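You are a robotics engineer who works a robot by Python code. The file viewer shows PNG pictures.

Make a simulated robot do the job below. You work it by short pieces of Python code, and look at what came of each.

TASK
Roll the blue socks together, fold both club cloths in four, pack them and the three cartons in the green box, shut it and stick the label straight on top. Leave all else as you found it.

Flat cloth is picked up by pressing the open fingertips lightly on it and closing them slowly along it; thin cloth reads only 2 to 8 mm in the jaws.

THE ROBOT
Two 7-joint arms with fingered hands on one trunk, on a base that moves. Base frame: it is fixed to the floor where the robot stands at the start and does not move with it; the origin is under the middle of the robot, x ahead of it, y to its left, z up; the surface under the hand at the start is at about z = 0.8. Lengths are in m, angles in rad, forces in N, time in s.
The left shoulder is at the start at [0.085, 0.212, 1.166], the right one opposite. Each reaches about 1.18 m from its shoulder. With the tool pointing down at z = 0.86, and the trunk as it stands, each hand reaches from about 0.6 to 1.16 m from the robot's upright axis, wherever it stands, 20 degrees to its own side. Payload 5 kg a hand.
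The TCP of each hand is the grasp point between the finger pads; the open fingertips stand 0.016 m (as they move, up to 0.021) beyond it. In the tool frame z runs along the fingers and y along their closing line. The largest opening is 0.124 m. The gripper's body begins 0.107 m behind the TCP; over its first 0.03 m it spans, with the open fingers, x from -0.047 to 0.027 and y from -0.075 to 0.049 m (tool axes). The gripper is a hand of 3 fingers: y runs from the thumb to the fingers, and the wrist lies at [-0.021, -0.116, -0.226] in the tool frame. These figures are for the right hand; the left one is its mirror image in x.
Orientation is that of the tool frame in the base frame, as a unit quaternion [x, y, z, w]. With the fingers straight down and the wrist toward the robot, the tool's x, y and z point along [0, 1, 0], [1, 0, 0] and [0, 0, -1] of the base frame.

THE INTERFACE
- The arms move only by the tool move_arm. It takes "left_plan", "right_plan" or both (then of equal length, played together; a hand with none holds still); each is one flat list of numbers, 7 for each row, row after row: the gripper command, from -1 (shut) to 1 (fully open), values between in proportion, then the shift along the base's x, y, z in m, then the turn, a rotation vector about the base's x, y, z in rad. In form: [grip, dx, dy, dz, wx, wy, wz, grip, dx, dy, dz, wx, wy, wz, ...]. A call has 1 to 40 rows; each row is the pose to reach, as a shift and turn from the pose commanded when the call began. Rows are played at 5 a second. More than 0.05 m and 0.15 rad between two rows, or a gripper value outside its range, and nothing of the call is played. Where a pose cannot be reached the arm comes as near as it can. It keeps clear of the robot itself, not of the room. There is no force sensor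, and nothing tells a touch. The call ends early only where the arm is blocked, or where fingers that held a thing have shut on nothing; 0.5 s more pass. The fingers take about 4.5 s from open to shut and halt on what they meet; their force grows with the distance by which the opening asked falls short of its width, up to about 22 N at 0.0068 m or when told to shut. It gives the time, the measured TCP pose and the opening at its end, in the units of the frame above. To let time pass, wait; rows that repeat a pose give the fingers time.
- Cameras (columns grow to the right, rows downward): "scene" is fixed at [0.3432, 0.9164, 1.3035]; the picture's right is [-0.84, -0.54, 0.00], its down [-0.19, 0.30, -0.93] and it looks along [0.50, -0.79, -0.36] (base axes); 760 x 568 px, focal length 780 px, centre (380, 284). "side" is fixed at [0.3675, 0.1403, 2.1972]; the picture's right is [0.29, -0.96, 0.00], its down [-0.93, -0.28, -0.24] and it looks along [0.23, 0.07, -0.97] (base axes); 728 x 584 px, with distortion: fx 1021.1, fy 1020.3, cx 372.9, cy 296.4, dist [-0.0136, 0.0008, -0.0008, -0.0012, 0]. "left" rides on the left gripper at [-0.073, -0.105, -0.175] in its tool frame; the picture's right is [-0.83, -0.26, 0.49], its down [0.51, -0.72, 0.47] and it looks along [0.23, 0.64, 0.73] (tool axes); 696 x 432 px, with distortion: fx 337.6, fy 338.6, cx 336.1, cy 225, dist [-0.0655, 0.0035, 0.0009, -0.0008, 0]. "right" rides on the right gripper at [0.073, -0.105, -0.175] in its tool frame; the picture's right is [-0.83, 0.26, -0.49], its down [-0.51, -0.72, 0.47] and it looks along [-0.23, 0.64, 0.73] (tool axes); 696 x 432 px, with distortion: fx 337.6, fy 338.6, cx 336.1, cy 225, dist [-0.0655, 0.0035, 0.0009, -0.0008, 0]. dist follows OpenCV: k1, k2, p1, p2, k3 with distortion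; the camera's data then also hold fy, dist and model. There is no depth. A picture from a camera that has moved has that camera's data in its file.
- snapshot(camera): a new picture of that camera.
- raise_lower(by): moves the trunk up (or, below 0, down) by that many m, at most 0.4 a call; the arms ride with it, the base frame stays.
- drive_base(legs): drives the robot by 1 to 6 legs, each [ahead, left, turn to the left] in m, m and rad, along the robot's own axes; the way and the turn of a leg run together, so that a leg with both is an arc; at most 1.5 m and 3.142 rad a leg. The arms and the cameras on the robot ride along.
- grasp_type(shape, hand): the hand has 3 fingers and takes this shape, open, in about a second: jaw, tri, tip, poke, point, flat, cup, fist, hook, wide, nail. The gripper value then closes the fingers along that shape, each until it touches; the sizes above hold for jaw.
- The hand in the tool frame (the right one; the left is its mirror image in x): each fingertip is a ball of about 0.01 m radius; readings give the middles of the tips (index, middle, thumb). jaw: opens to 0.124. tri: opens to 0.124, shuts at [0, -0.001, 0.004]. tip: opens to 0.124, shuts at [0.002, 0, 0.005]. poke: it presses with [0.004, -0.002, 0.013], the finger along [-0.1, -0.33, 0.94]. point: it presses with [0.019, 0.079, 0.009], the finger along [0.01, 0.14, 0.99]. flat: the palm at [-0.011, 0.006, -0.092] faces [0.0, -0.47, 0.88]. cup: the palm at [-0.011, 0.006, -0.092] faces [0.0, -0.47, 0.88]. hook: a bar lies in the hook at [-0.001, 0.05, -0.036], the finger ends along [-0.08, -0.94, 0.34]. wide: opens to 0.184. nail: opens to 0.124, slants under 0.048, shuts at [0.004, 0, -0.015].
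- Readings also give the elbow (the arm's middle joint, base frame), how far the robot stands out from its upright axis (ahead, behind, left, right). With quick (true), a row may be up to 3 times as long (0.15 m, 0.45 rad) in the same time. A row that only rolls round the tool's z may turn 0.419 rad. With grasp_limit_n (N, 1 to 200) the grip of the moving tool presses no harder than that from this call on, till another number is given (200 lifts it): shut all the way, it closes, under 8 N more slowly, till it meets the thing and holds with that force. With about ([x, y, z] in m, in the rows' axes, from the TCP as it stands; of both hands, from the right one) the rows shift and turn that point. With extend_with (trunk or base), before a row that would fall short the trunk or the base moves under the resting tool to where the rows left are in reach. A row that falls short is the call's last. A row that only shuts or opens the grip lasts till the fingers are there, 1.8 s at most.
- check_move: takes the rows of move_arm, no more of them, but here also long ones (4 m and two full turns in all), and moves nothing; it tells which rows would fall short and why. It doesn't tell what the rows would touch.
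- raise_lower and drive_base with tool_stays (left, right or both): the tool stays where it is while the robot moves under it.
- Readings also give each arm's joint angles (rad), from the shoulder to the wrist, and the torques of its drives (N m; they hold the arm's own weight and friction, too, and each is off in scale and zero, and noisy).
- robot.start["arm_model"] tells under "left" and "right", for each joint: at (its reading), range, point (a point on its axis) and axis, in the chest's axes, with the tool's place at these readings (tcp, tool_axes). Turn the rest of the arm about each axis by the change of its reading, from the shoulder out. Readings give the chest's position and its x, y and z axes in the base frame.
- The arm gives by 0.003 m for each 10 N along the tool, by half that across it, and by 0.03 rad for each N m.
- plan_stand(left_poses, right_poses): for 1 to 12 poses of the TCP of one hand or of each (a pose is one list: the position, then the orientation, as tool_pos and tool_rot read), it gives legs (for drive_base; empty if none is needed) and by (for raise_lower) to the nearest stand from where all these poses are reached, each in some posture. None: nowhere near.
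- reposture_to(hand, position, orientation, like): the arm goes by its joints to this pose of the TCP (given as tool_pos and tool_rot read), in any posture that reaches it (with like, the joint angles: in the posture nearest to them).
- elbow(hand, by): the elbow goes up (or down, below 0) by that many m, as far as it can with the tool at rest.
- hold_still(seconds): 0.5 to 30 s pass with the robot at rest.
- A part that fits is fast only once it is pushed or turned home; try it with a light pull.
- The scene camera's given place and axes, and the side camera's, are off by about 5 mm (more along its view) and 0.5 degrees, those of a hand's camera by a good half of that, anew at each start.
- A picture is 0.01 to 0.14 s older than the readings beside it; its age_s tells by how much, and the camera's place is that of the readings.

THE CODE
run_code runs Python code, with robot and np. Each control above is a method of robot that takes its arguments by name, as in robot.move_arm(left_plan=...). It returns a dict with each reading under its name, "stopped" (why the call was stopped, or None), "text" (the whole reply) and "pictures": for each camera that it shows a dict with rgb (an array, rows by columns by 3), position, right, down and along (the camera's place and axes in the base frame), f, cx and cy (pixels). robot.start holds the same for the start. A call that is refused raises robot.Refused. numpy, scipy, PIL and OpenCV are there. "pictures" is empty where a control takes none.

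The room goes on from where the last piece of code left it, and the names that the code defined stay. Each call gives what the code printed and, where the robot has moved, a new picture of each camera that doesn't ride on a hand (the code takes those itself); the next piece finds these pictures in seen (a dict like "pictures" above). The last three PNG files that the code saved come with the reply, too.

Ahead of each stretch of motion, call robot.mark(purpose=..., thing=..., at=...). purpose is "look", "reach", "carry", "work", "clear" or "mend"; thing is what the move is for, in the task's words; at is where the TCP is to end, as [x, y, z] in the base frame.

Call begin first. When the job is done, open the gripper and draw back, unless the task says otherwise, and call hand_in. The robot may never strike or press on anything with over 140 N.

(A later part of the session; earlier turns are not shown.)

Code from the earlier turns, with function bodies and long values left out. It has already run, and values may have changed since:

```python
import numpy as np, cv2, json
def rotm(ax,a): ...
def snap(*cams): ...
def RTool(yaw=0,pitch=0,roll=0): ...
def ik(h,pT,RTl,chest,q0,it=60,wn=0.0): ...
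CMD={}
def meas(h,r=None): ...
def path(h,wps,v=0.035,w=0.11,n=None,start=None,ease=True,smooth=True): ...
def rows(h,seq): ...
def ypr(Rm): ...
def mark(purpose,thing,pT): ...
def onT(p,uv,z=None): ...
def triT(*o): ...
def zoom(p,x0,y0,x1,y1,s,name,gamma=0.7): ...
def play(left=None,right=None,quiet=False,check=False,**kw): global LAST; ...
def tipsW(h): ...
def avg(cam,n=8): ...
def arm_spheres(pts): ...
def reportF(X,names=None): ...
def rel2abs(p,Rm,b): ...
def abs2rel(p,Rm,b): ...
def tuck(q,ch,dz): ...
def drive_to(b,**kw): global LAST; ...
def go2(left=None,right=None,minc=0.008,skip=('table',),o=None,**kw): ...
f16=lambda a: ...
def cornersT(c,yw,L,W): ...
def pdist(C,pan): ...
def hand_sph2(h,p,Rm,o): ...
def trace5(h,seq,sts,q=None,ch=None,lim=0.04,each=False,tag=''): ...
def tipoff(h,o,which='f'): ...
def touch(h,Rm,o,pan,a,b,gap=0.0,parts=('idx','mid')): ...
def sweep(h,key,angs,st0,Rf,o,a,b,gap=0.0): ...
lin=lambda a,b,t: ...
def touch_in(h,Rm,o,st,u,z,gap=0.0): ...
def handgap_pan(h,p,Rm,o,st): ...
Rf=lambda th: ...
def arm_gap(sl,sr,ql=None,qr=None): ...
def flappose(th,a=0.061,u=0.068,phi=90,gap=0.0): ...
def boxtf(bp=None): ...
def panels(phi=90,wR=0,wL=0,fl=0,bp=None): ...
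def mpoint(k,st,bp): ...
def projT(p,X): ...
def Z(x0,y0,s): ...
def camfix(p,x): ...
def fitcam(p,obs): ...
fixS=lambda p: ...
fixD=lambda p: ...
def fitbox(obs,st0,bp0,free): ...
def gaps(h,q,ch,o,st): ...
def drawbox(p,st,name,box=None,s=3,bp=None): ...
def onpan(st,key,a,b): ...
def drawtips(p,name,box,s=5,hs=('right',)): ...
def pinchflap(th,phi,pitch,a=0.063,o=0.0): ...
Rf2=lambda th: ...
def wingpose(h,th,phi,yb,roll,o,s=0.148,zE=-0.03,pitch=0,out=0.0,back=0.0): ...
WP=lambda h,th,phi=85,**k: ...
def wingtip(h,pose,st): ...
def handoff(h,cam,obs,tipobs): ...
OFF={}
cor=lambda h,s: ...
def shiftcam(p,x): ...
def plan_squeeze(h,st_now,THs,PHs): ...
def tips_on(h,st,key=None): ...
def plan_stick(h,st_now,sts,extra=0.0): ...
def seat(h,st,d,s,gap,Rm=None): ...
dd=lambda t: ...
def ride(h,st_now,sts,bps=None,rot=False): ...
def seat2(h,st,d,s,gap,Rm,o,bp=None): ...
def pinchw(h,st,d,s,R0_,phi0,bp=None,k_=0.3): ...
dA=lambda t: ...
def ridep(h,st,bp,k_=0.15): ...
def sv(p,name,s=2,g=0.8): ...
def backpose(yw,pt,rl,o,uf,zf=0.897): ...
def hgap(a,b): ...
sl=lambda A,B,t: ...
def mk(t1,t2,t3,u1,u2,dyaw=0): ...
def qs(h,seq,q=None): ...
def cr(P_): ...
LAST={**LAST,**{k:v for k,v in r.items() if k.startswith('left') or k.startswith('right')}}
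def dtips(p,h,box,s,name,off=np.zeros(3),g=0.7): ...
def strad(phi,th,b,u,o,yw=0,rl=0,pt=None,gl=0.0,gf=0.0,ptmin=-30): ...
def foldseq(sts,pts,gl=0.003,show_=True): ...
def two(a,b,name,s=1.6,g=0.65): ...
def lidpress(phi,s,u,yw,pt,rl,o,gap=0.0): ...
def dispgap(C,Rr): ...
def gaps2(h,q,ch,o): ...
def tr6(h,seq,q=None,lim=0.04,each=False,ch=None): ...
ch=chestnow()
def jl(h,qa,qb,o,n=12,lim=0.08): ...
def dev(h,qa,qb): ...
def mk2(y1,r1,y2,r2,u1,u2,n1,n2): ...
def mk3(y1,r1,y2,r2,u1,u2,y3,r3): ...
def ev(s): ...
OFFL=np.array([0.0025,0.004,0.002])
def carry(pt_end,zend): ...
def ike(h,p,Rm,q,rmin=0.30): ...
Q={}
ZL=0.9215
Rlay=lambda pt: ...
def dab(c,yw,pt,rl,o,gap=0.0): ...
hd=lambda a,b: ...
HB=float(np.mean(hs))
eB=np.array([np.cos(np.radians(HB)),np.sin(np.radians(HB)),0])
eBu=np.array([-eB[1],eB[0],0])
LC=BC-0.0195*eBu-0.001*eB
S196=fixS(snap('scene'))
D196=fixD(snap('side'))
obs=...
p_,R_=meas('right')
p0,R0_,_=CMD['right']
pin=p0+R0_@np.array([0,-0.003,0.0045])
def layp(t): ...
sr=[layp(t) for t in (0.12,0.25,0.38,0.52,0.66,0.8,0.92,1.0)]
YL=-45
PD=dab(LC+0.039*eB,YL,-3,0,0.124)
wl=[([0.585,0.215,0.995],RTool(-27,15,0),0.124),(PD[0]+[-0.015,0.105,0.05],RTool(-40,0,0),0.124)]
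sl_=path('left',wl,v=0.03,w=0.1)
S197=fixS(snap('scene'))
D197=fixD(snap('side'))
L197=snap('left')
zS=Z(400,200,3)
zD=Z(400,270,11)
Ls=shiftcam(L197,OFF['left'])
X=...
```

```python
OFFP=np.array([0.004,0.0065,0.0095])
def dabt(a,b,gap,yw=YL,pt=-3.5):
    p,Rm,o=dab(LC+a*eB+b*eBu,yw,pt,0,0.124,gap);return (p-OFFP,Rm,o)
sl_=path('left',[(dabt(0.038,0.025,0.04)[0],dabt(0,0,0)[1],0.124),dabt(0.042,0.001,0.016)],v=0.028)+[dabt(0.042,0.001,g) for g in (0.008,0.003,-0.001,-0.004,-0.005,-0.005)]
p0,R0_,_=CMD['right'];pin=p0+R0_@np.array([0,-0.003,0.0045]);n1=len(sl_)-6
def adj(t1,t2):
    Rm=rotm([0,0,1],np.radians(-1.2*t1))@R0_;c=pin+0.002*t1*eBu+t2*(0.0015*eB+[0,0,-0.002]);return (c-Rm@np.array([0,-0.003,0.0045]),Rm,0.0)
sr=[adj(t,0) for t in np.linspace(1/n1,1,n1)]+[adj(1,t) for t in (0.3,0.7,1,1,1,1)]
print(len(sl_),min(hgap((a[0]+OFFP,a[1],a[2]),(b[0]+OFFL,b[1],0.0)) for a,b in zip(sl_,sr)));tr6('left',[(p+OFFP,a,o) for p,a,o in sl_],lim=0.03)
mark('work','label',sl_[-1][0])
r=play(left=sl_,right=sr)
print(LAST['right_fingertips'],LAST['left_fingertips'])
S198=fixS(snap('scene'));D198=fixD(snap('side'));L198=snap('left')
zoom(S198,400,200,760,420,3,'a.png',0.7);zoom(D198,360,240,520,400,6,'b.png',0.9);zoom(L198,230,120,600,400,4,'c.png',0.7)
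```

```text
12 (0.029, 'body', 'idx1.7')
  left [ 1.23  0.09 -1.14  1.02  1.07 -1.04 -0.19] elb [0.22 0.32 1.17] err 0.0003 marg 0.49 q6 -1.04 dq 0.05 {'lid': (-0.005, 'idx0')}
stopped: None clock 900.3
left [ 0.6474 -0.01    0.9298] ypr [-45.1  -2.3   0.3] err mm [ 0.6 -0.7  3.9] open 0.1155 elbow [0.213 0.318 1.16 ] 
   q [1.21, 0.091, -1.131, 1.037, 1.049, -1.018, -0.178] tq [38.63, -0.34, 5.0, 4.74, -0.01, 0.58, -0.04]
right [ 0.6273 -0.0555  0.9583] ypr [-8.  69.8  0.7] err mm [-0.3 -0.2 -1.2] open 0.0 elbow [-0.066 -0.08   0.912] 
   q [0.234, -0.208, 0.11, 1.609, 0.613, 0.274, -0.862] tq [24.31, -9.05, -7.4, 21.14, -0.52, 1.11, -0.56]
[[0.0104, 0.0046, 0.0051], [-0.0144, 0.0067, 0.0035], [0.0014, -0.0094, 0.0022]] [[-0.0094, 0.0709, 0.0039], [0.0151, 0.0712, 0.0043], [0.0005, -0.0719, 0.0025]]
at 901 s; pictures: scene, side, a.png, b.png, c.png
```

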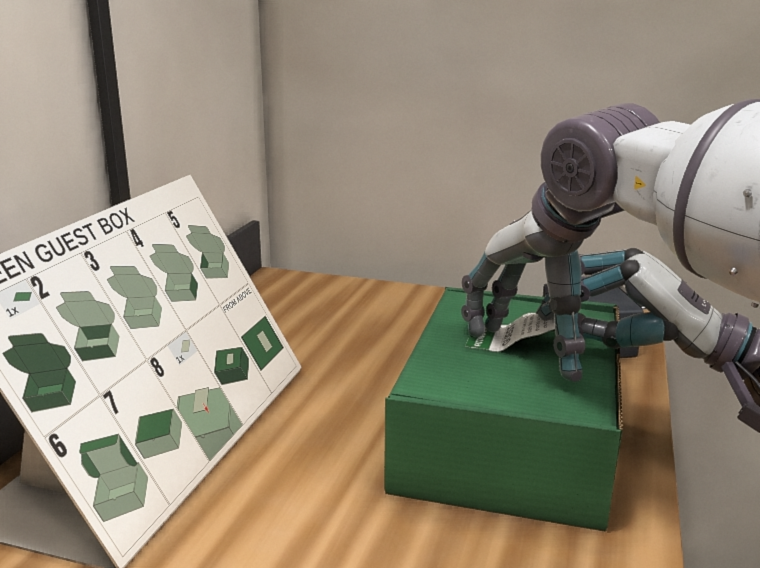

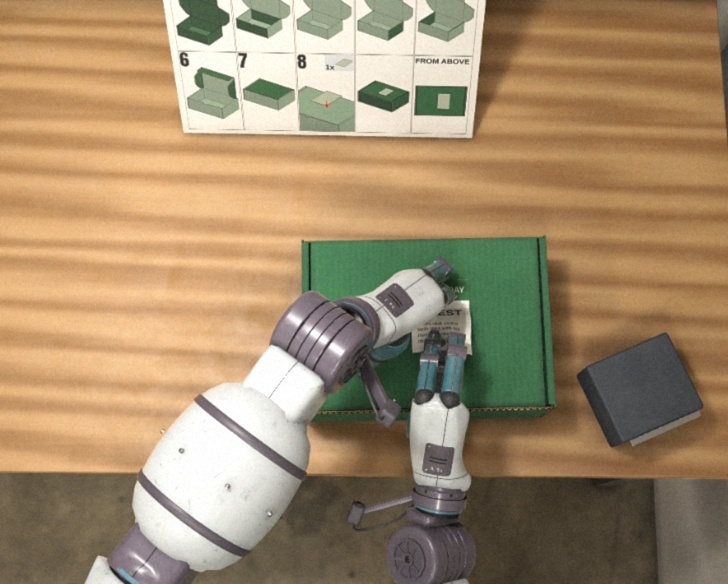

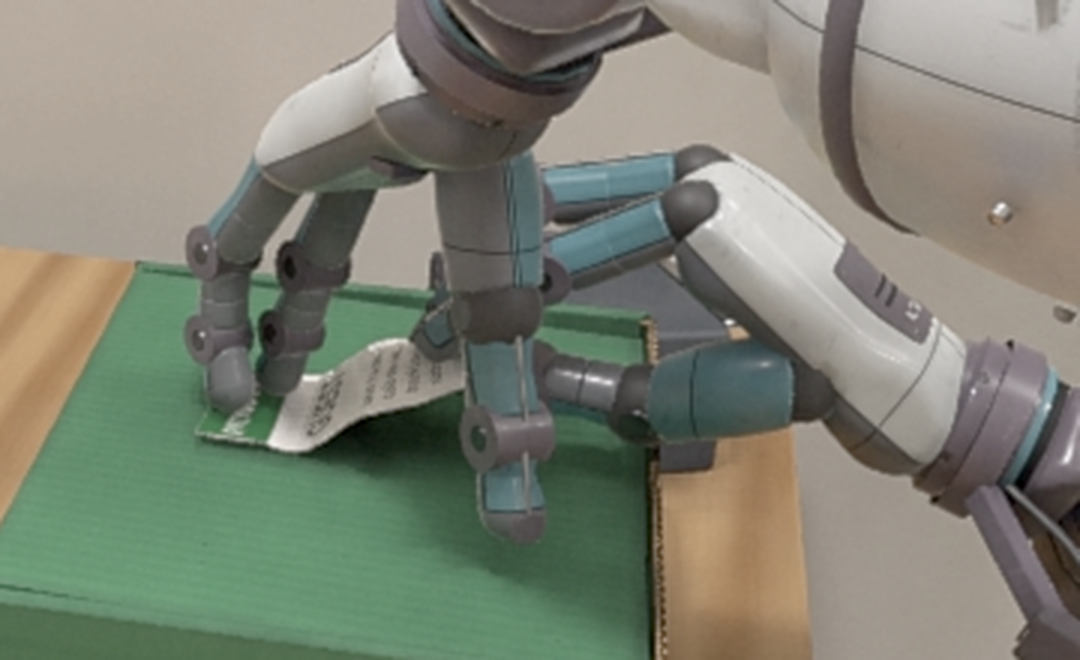

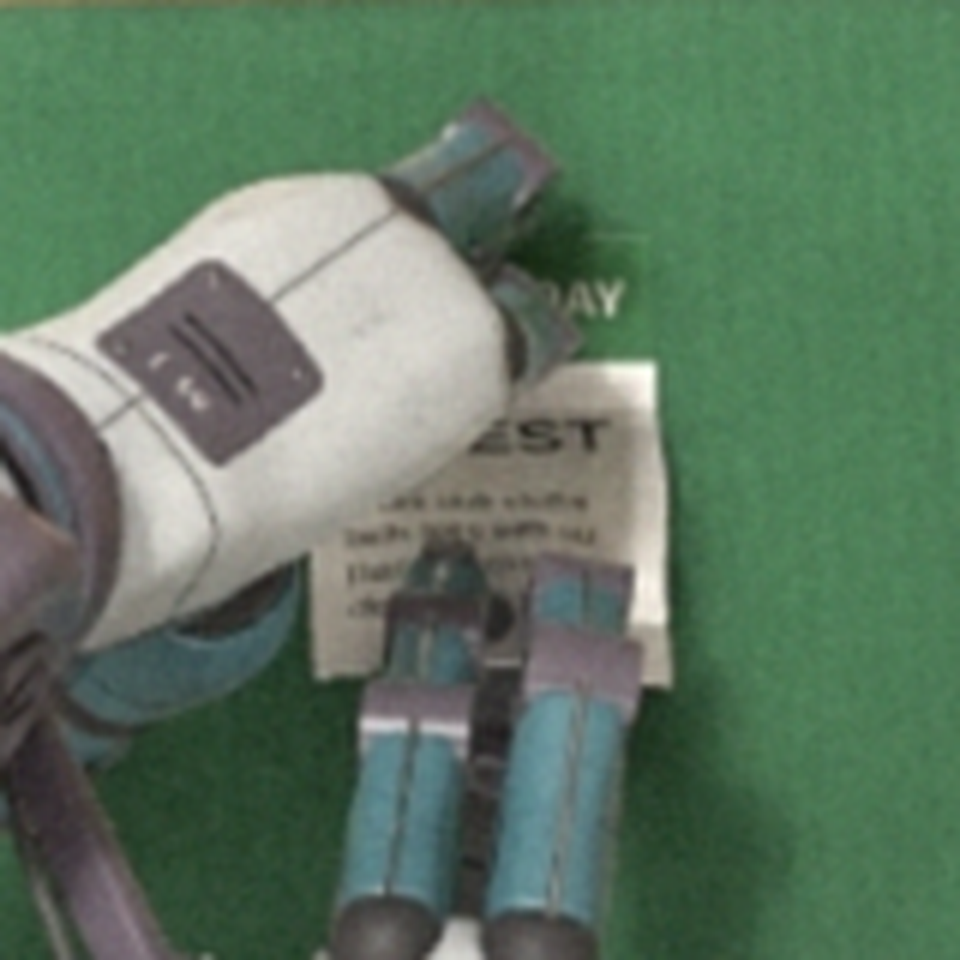

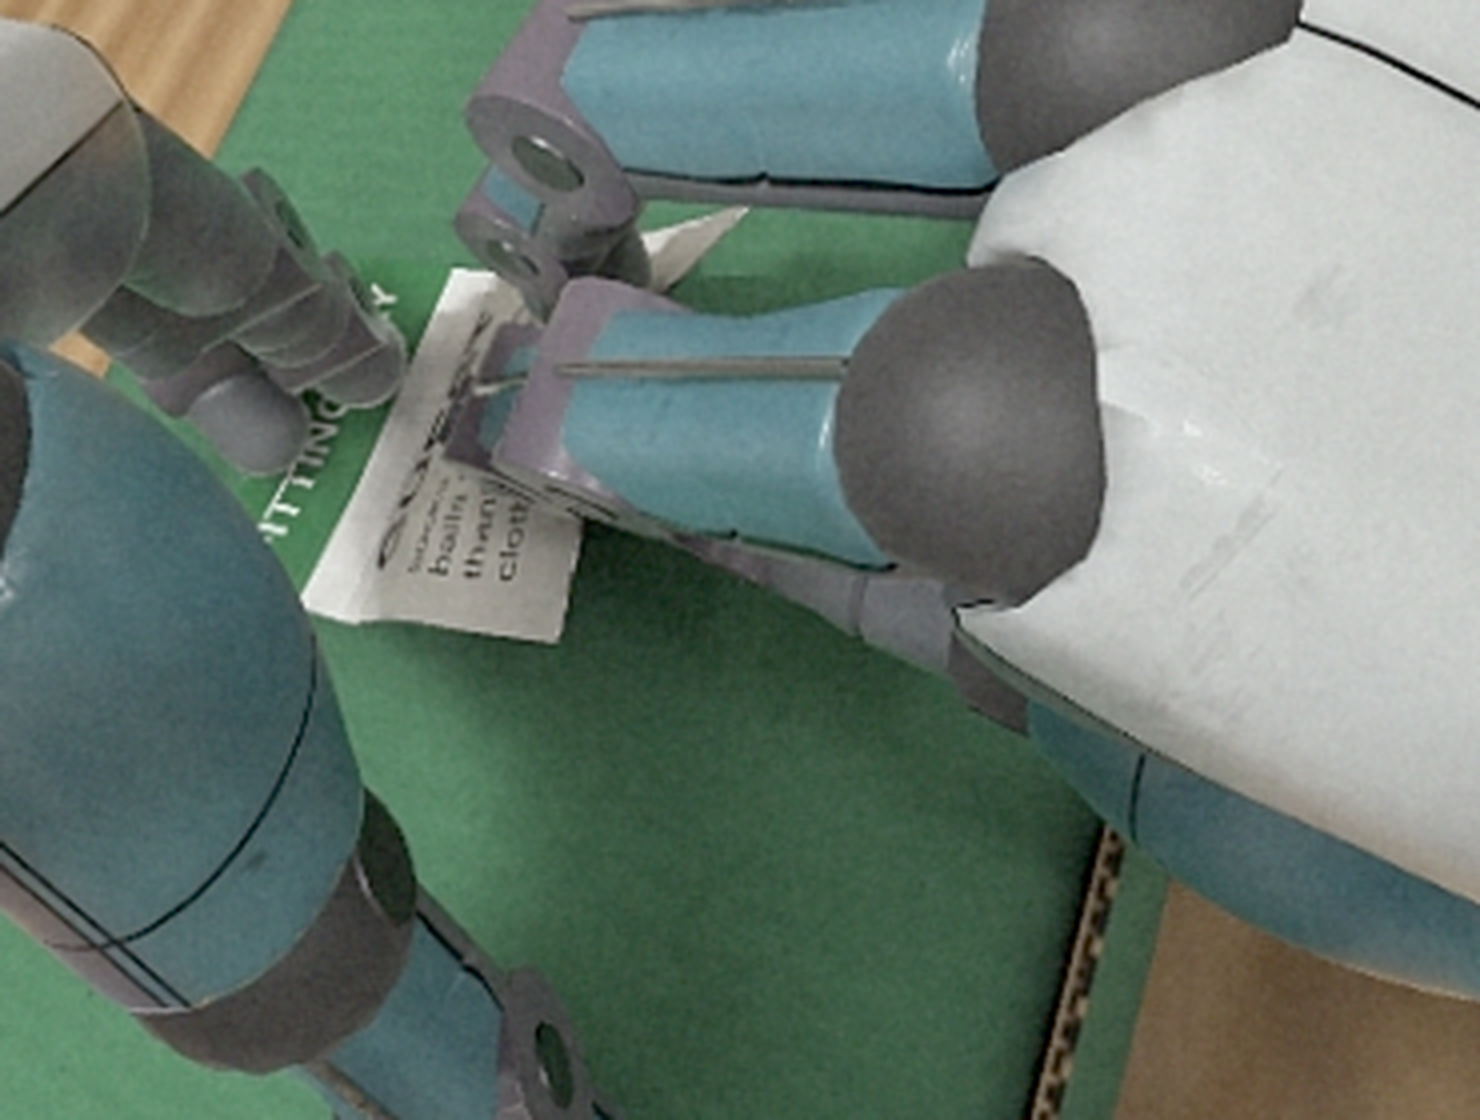

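```python
p0,R0_,_=CMD['right']
Ru=rotm(eBu,np.radians(-6))@R0_
s=[(p0+[0,0,0.004],R0_,0.017),(p0+[0,0,0.005],R0_,0.017)]+path('right',[(p0-0.03*eB+[0,0,0.007],R0_,0.017),(p0-0.06*eB+[0,-0.008,0.022],Ru,0.017)],v=0.013,start=[p0+[0,0,0.005],R0_,0.017])
s2=path('right',[([0.53,-0.13,1.01],RTool(-5,82,0),0.08),([0.50,-0.22,1.03],RTool(0,84,0),0.124)],start=s[-1],v=0.03)
print(len(s),len(s2),min(hgap((CMD['left'][0]+OFFP,CMD['left'][1],0.124),(b[0]+OFFL,b[1],b[2])) for b in s+s2))
print(robot.check_move(right_plan=rows('right',s+s2))['text'])
mark('clear','label',s[-1][0])
r=play(right=s)
S199=fixS(snap('scene'));D199=fixD(snap('side'));L199=snap('left')
zoom(S199,400,200,760,420,3,'a.png',0.7);zoom(D199,360,240,520,400,6,'b.png',0.9);zoom(L199,230,120,600,400,4,'c.png',0.7)
```

```text
8 8 (0.022, 'body', 'idx1.3')
every row is in reach
right fingertips at the last pose, as now bent (base frame): [[0.544, -0.061, 1.034], [0.55, -0.085, 1.037], [0.543, -0.07, 1.02]]
stopped: None clock 907.7
left [ 0.6476 -0.011   0.9303] ypr [-45.1  -2.4   0.4] err mm [ 0.8 -1.7  4.4] open 0.1167 elbow [0.214 0.317 1.161] 
   q [1.21, 0.089, -1.133, 1.031, 1.049, -1.019, -0.18] tq [39.04, -0.18, 5.3, 5.32, -0.01, 0.09, -0.16]
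right [ 0.5669 -0.0659  0.9816] ypr [-7.7 75.6  1.9] err mm [-0.7 -0.9  0.1] open 0.018 elbow [-0.058 -0.282  0.91 ] 
   q [0.173, 0.248, -0.353, 1.733, 1.347, 0.744, -1.251] tq [19.95, 2.75, 1.34, 19.13, -1.25, 0.24, -0.58]
at 909 s; pictures: scene, side, a.png, b.png, c.png
```

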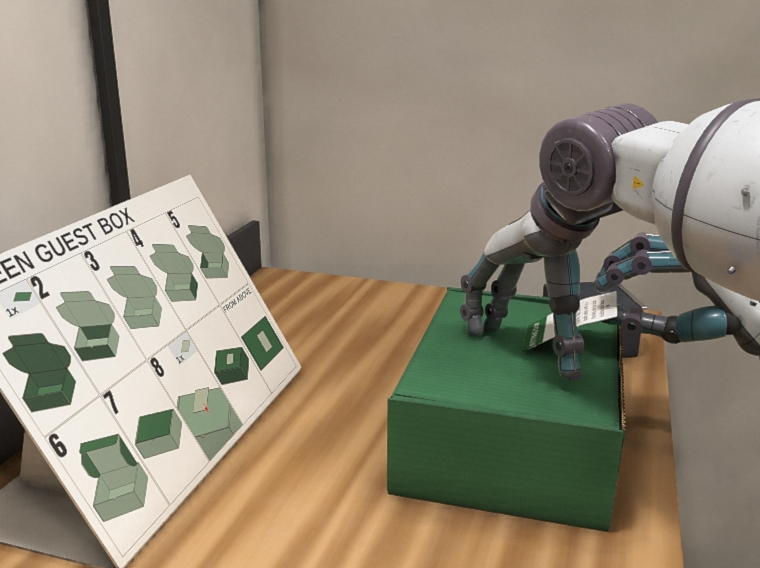

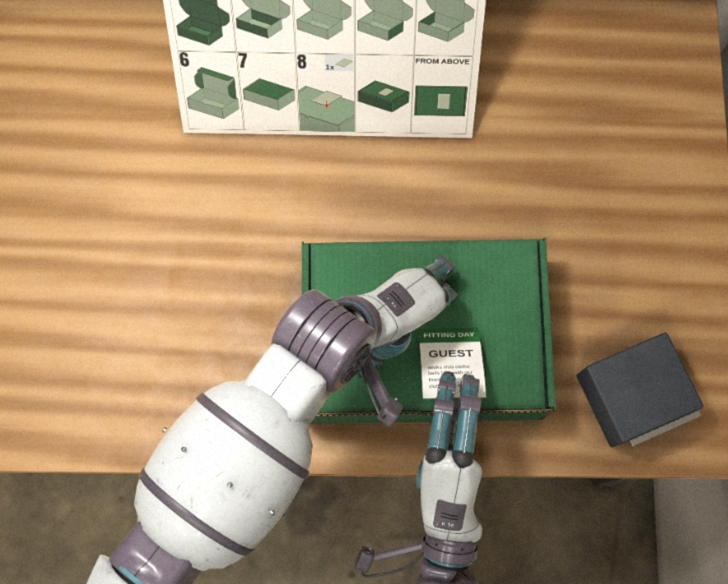

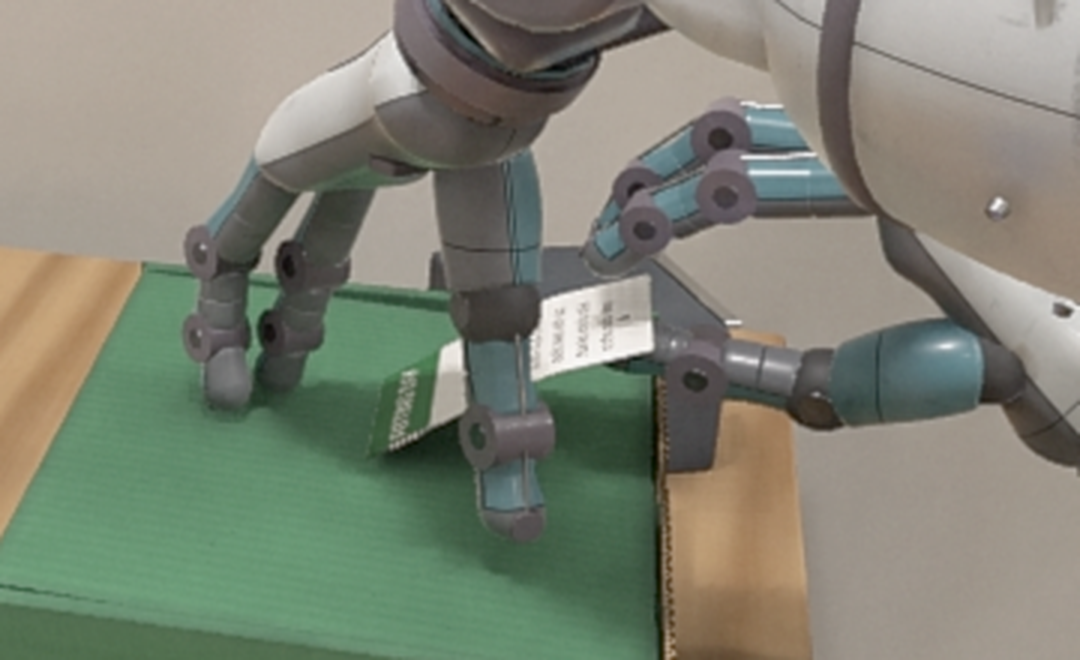

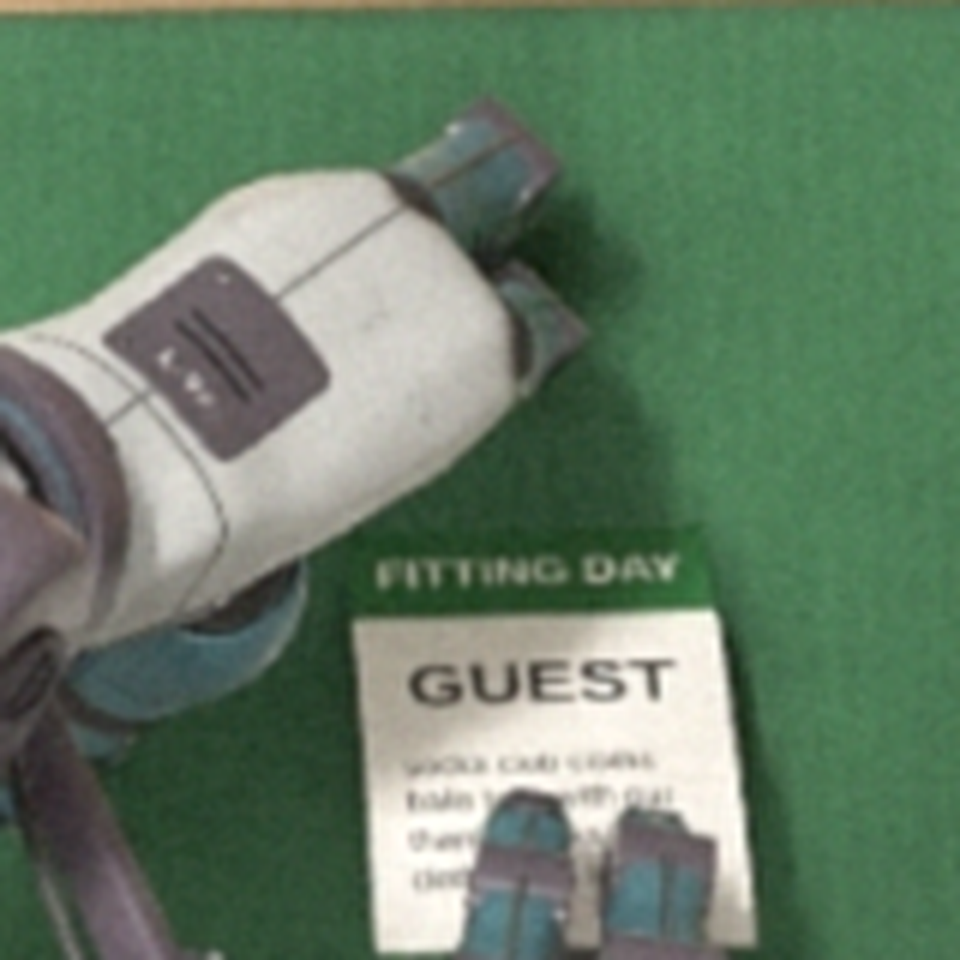

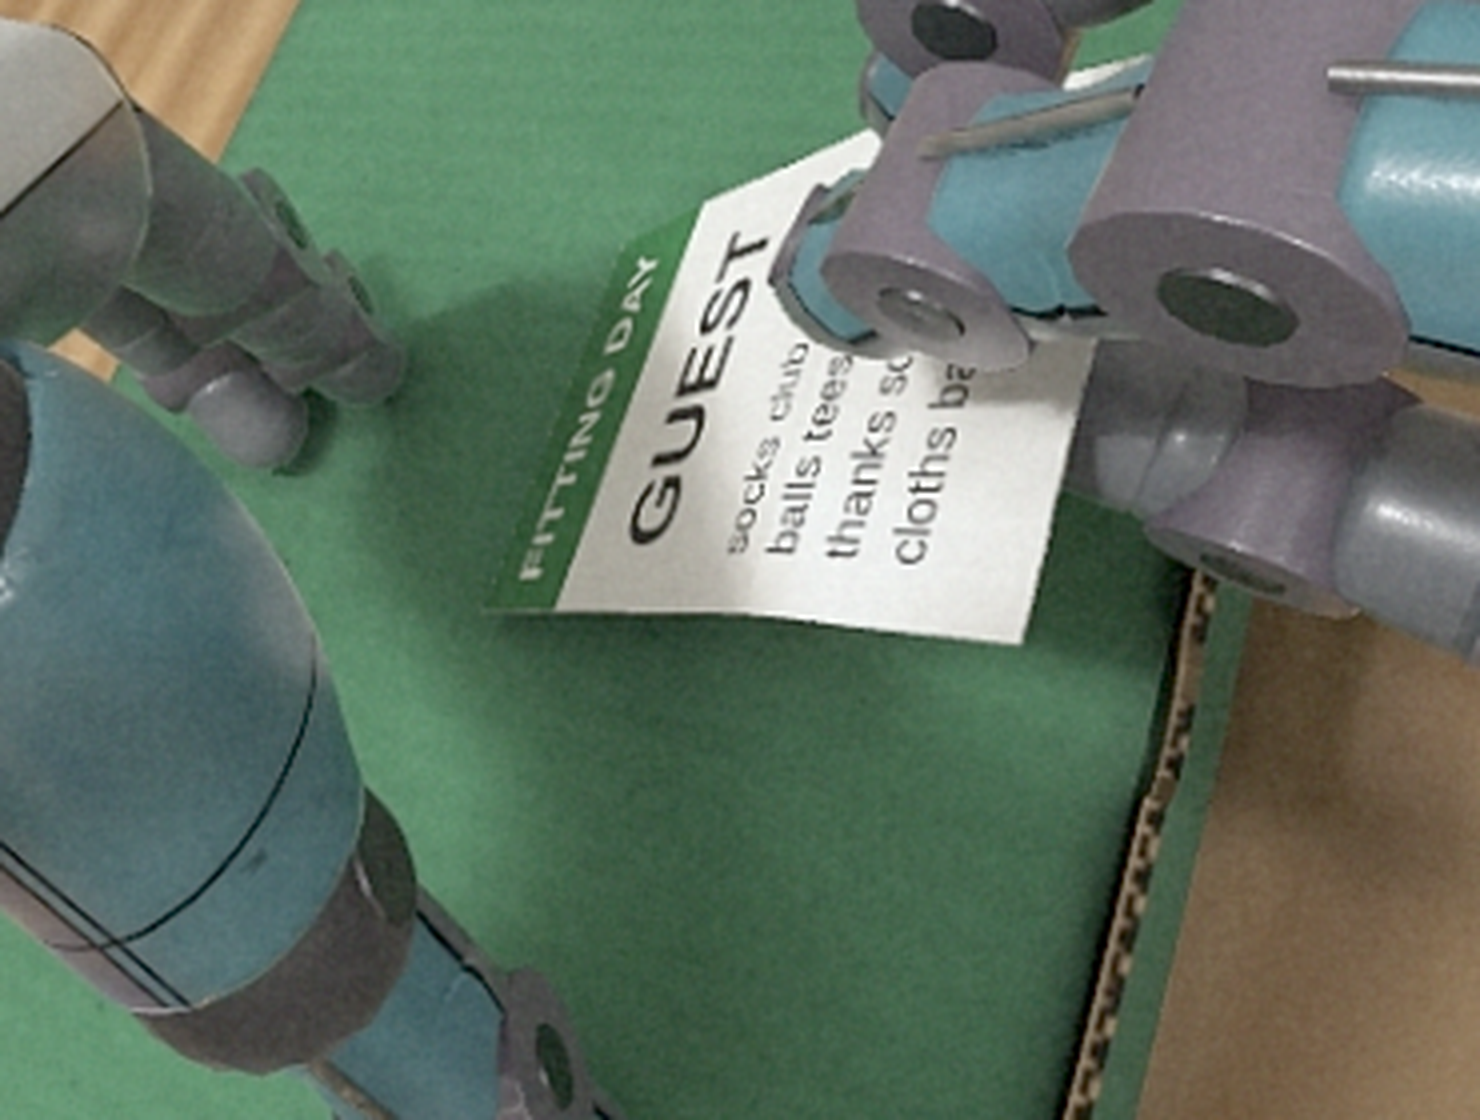

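```python
R199=avg('right',2);S199=fixS(avg('scene',3));D199=fixD(avg('side',3))
zoom(R199,180,230,420,432,5,'a.png',0.6);zoom(S199,510,260,660,370,8,'b.png',0.6)
print(LAST['right_fingertips'],LAST['text'][:1500])
zS=Z(400,200,3);zD=Z(360,240,6);zL=Z(230,120,4);Ls=shiftcam(L199,OFFP)
for k,o in {'farL':[(S199,zS(366,457)),(D199,zD(342,532)),(Ls,zL(485,610))],'hdrL':[(S199,zS(424,430)),(D199,zD(352,620)),(Ls,zL(555,609))],'nearL':[(S199,zS(656,351)),(D199,zD(376,953)),(Ls,zL(1023,644))],'hdrR':[(S199,zS(440,347)),(D199,zD(719,611)),(Ls,zL(703,203))]}.items():
    r_=triT(*o);X=r_[0] if isinstance(r_,tuple) else r_;d=X-LC;Q[k]=X;print(k,np.round([d@eB,d@eBu,d[2]],4),[np.round(projT(p,X)-np.array(uv),1).tolist() for p,uv in o])
for t in tipsW('right'): d=t+OFFL-LC;print(np.round([d@eB,d@eBu,d[2]],4))
zoom(D199,290,225,570,430,4,'c.png',0.7)
```

```text
[[0.0092, 0.0165, 0.0042], [-0.015, 0.0177, 0.0044], [0.0008, -0.0208, 0.004]] clock: 907.7
left_tool_pos: [0.6249, 0.1704, 0.9303]
left_tool_rot: [0.861, 0.509, -0.008, -0.02]
left_opening: 0.1167
left_shape: jaw
left_fingertips: [[-0.0094, 0.0709, 0.0039], [0.0166, 0.0722, 0.0046], [0.0005, -0.0719, 0.0025]]
left_joint angles: [1.21, 0.089, -1.133, 1.031, 1.049, -1.019, -0.18]
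left_joint torques: [39.04, -0.18, 5.3, 5.32, -0.01, 0.09, -0.16]
left_elbow: [0.1171, 0.3642, 1.161]
right_tool_pos: [0.5627, 0.0951, 0.9816]
right_tool_rot: [0.523, 0.592, 0.473, 0.39]
right_opening: 0.018
right_shape: jaw
right_fingertips: [[0.0092, 0.0165, 0.0042], [-0.015, 0.0177, 0.0044], [0.0008, -0.0208, 0.004]]
right_joint angles: [0.173, 0.248, -0.353, 1.733, 1.347, 0.744, -1.251]
right_joint torques: [19.95, 2.75, 1.34, 19.13, -1.25, 0.24, -0.58]
right_elbow: [0.023, -0.2869, 0.9099]
right joints allow a turn about the tool's z of: [3.316, -0.698]
trunk travel left (down, up): [-0.559, 0.004]
robot x, y, heading: [-0.1725, -0.0289, 0.471]
stands out: [0.88, 0.26, 0.32, 0.4]
chest position: [-0.1849, -0.0364, 1.3783]
chest axes: [[0.8848, 0.4463, -0.134], [-0.4504, 0.8928, -0.0001], [0.1196, 0.0605, 0.991]]
farL [-0.004   0.0309 -0.0025] [[-0.4, -0.8], [0.7, -0.3], [1.1, 2.4]]
hdrL [-0.025   0.0302  0.011 ] [[0.1, -0.6], [0.4, -0.9], [1.6, 2.1]]
nearL [-0.1023  0.0299  0.0523] [[-1.2, -0.4], [-0.1, -0.1], [3.6, 1.0]]
hdrR [-0.0255 -0.0464  0.0128] [[0.1, -0.2], [-0.1, -0.5], [0.9, 0.2]]
[-0.0841  0.0019  0.0773]
[-0.0875 -0.0221  0.0776]
[-0.0946 -0.0037  0.041 ]
at 913 s; pictures: a.png, b.png, c.png
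```

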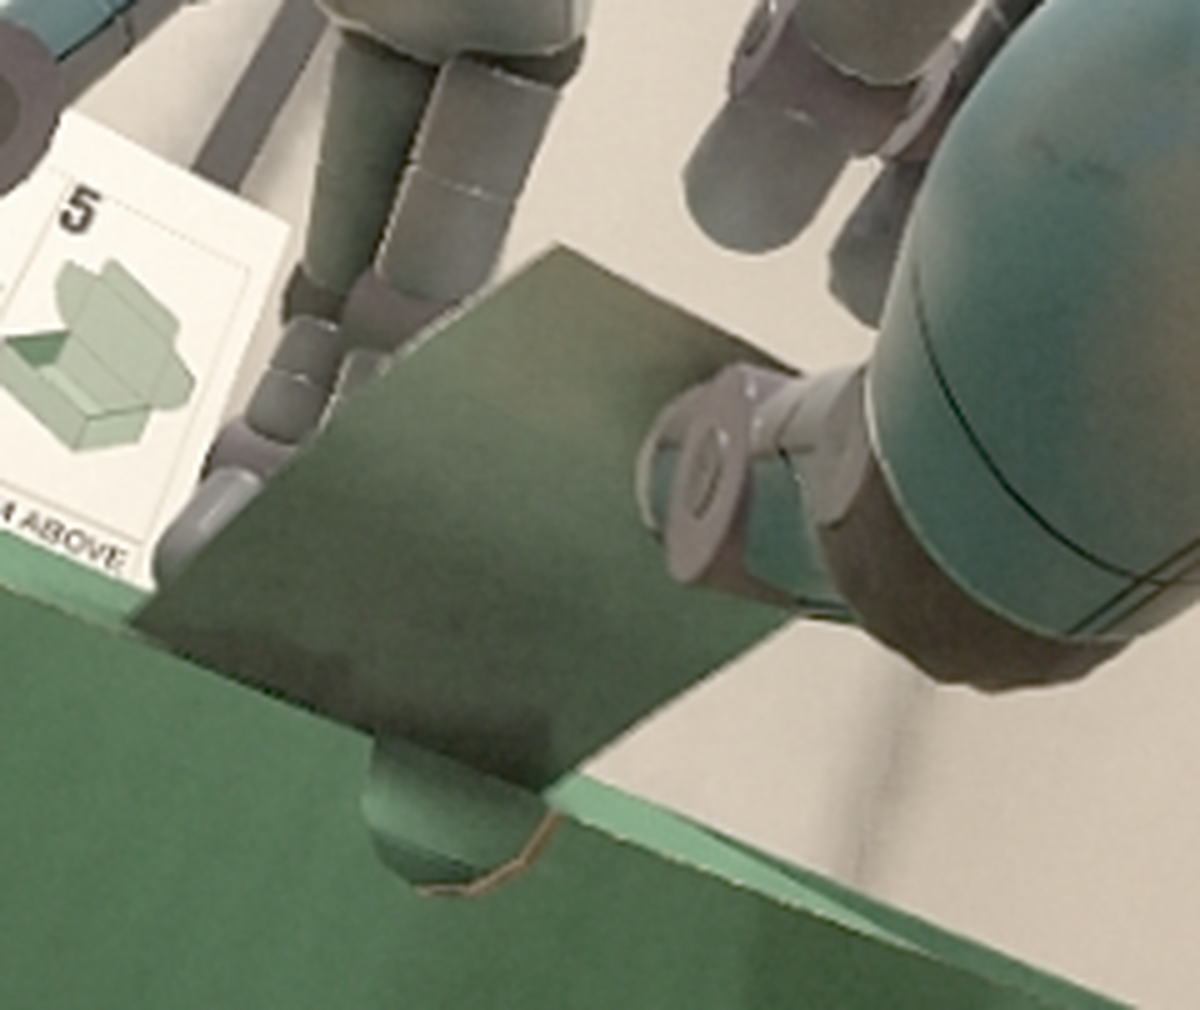

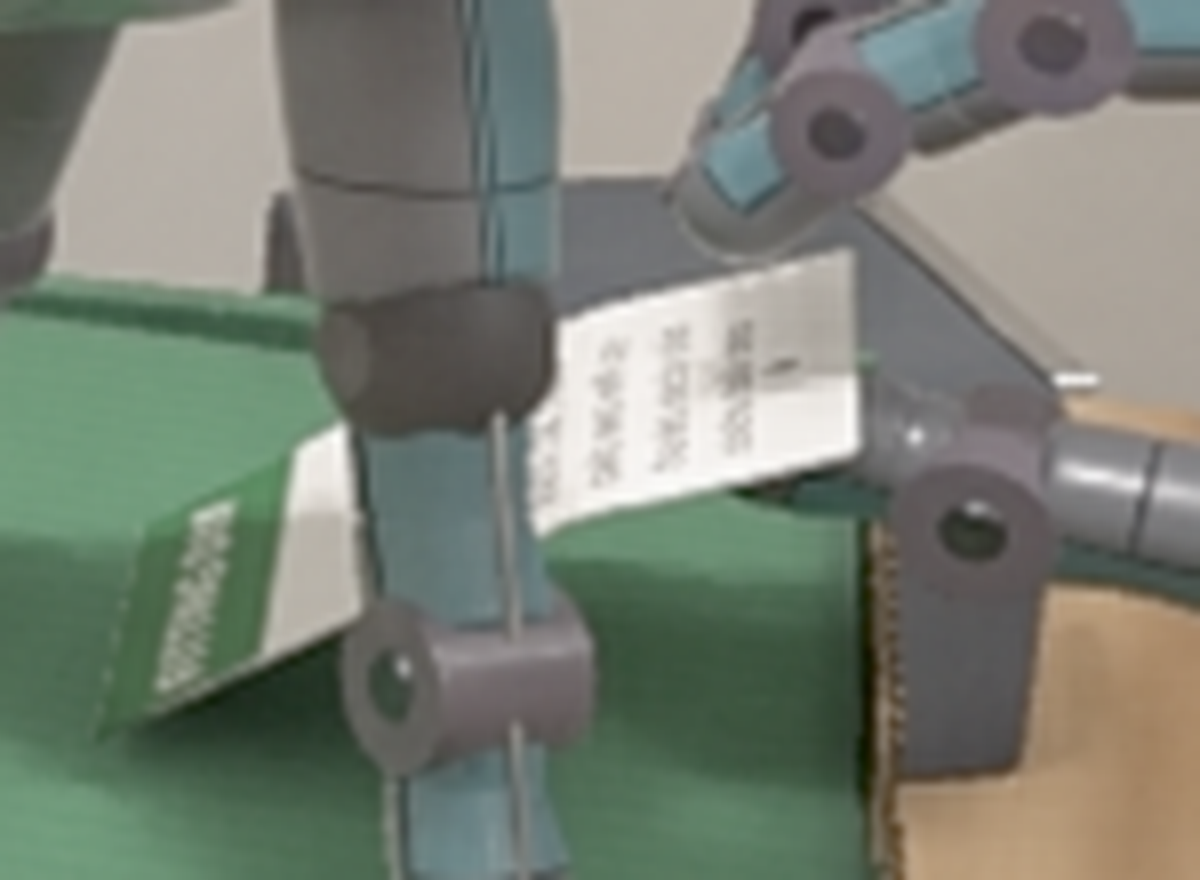

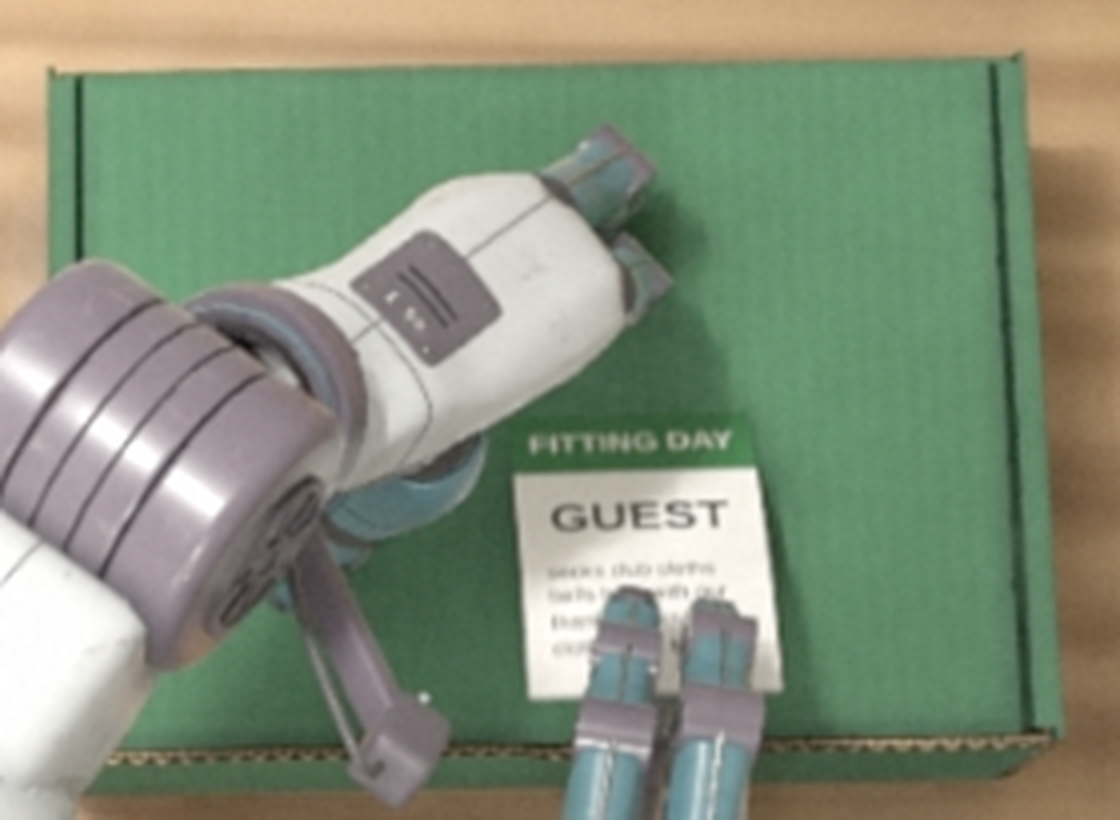

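```python
zD=Z(290,225,4);P={k:onT(D199,zD(*v),0.921) for k,v in dict(gLb=(79,77),gRb=(995,62),gRf=(1033,724),bL=(83,76),bR=(992,60),fR=(1057,740),fL=(130,763)).items()}
hs=[hd(P['gRb'],P['gRf']),hd(P['bL'],P['bR'])-90,hd(P['fL'],P['fR'])-90];print(np.round(hs,2))
LC0=LC.copy();eB0=eB.copy();eBu0=eBu.copy()
cu=np.mean([P[k]@eBu for k in('gLb','gRb')]);cn=np.mean([P[k]@eB for k in('bL','bR','fL','fR')]);BC=cn*eB+cu*eBu+[0,0,ZL];LC=BC-0.0195*eBu-0.001*eB;print(BC,LC-LC0)
ZS=-0.0025
p_,R_=meas('right');p0,R0_,_=CMD['right']
N0=LC0-0.102*eB-0.008*eBu+[0,0,0.0532];H1=N0+0.038*(np.cos(np.radians(23))*eB-[0,0,np.sin(np.radians(23))]);h1t=R_.T@(H1-p_);print(np.round(H1-LC,4),h1t)
def rp(a,z,dp,b=0.0,dy=0.0):
    "hinge 1 of the label at (a,b,z) from its place; near strip dp steeper than now"
    Rm=rotm([0,0,1],np.radians(dy))@rotm(eBu,np.radians(dp))@rotm(eB,np.radians(1.0))@R_
    return (LC+a*eB+b*eBu+[0,0,z]-Rm@h1t,Rm,0.017)
for dp in (12,19):
    PR=rp(-0.0185,ZS+(0.0095 if dp==12 else 0.006),dp);T_=(PR[0]+OFFL,PR[1],0.017);C,Rr,lab=hand_sph2('right',*T_);i=(C[:,2]-Rr).argmin()
    th=PR[0]+OFFL+PR[1]@np.array(LAST['right_fingertips'][2])-LC
    print(dp,np.round(PR[0],3),ypr(PR[1]),'thumb',np.round([th@eB,th@eBu,th[2]],4),lab[i],round((C[:,2]-Rr)[i]-ZL,4))
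    for yw in (-45,-55,-65):
        for a,b in ((0.034,0.004),(0.03,0.012)):
            P_=dab(LC+a*eB+b*eBu,yw,-3.5,0,0.124);q,e,pts=ik('left',P_[0]-OFFP,P_[1],ch,np.array(LAST['left_joint angles']));print('   ',yw,a,b,hgap(P_,T_),round(e,4),np.round(q,2))
```

```text
[1.59 1.54 1.92]
[ 0.6607 -0.035   0.9215] [-0.0025 -0.0006  0.    ]
[-0.0643 -0.0093  0.0384] [ 0.0053 -0.0142  0.0331]
12 [ 0.618 -0.057  0.956] [-8.1 63.6  0.9] thumb [-0.0453  0.0043  0.0159] cam -0.0044
    -45 0.034 0.004 (0.026, 'body', 'idx2') 0.0003 [ 1.21  0.11 -1.14  1.07  1.04 -1.05 -0.15]
    -45 0.03 0.012 (0.025, 'idx2.3', 'idx0') 0.0 [ 1.2   0.13 -1.14  1.1   1.04 -1.05 -0.15]
    -55 0.034 0.004 (0.029, 'idx2.3', 'idx0') 0.0001 [ 1.23  0.08 -1.12  0.96  1.19 -1.06 -0.44]
    -55 0.03 0.012 (0.024, 'idx2.3', 'idx0') 0.0001 [ 1.22  0.1  -1.12  0.99  1.19 -1.07 -0.43]
    -65 0.034 0.004 (0.028, 'idx2.3', 'idx0') 0.0 [ 1.26  0.03 -1.1   0.81  1.33 -1.11 -0.73]
    -65 0.03 0.012 (0.023, 'idx2', 'idx0') 0.0 [ 1.26  0.05 -1.1   0.85  1.33 -1.11 -0.72]
19 [ 0.621 -0.057  0.955] [-8.1 56.7 -0.3] thumb [-0.0442  0.0043  0.0159] thb1 0.006
    -45 0.034 0.004 (0.017, 'body', 'idx2') 0.0003 [ 1.21  0.11 -1.14  1.07  1.04 -1.05 -0.15]
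    -45 0.03 0.012 (0.019, 'body', 'idx2') 0.0 [ 1.2   0.13 -1.14  1.1   1.04 -1.05 -0.15]
    -55 0.034 0.004 (0.024, 'idx3.3', 'idx1') 0.0001 [ 1.23  0.08 -1.12  0.96  1.19 -1.06 -0.44]
    -55 0.03 0.012 (0.02, 'idx2.3', 'idx0.3') 0.0001 [ 1.22  0.1  -1.12  0.99  1.19 -1.07 -0.43]
    -65 0.034 0.004 (0.024, 'idx2.3', 'idx0') 0.0 [ 1.26  0.03 -1.1   0.81  1.33 -1.11 -0.73]
    -65 0.03 0.012 (0.018, 'idx2', 'idx0') 0.0 [ 1.26  0.05 -1.1   0.85  1.33 -1.11 -0.72]
at 913 s; pictures: none, as the robot has not moved
```

```python
YL=-55
pl,Rl,_=CMD['left']
sl_=path('left',[(pl+[0,0.002,0.022],None,None),(dabt(0.034,0.075,0.045,-50)[0],dabt(0,0,0,-50)[1],None)],v=0.02)
H=rp(-0.005,0.048,0,0.0,0.3)
sr=[tuple(CMD['right'])]*2+path('right',[(p0+[0.006,0.001,0.008],None,0.017),H],v=0.012)
n=max(len(sl_),len(sr));A=sl_+[sl_[-1]]*(n-len(sl_));B=sr+[sr[-1]]*(n-len(sr));print(len(sl_),len(sr),min(hgap((a[0]+OFFP,a[1],a[2]),(b[0]+OFFL,b[1],b[2])) for a,b in zip(A,B)))
mark('mend','label',H[0])
r=play(left=sl_,right=sr)
S200=fixS(avg('scene',2));D200=fixD(avg('side',2));L200=snap('left')
zoom(S200,440,250,620,380,6,'a.png',0.7);zoom(D200,400,270,490,360,11,'b.png',0.9);zoom(L200,230,60,600,340,4,'c.png',0.7)
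```

```text
7 9 (0.048, 'idx1.7', 'idx0')
stopped: None clock 915.5
left [0.639  0.0681 0.9758] ypr [-50.   -3.4  -0. ] err mm [ 0.3 -0.2 -0.1] open 0.1164 elbow [0.205 0.378 1.178] 
   q [1.243, 0.216, -1.087, 1.131, 1.175, -1.122, -0.318] tq [46.78, 0.72, 8.42, 7.93, 0.54, 1.65, -0.15]
right [ 0.6261 -0.0572  0.9914] ypr [-7.7 75.4  2.8] err mm [-0.   0.1  0.2] open 0.0183 elbow [-0.006 -0.262  0.917] 
   q [0.293, 0.225, -0.349, 1.62, 1.372, 0.721, -1.236] tq [24.15, 1.85, 2.29, 19.32, -1.11, 0.03, -0.61]
at 917 s; pictures: scene, side, a.png, b.png, c.png
```

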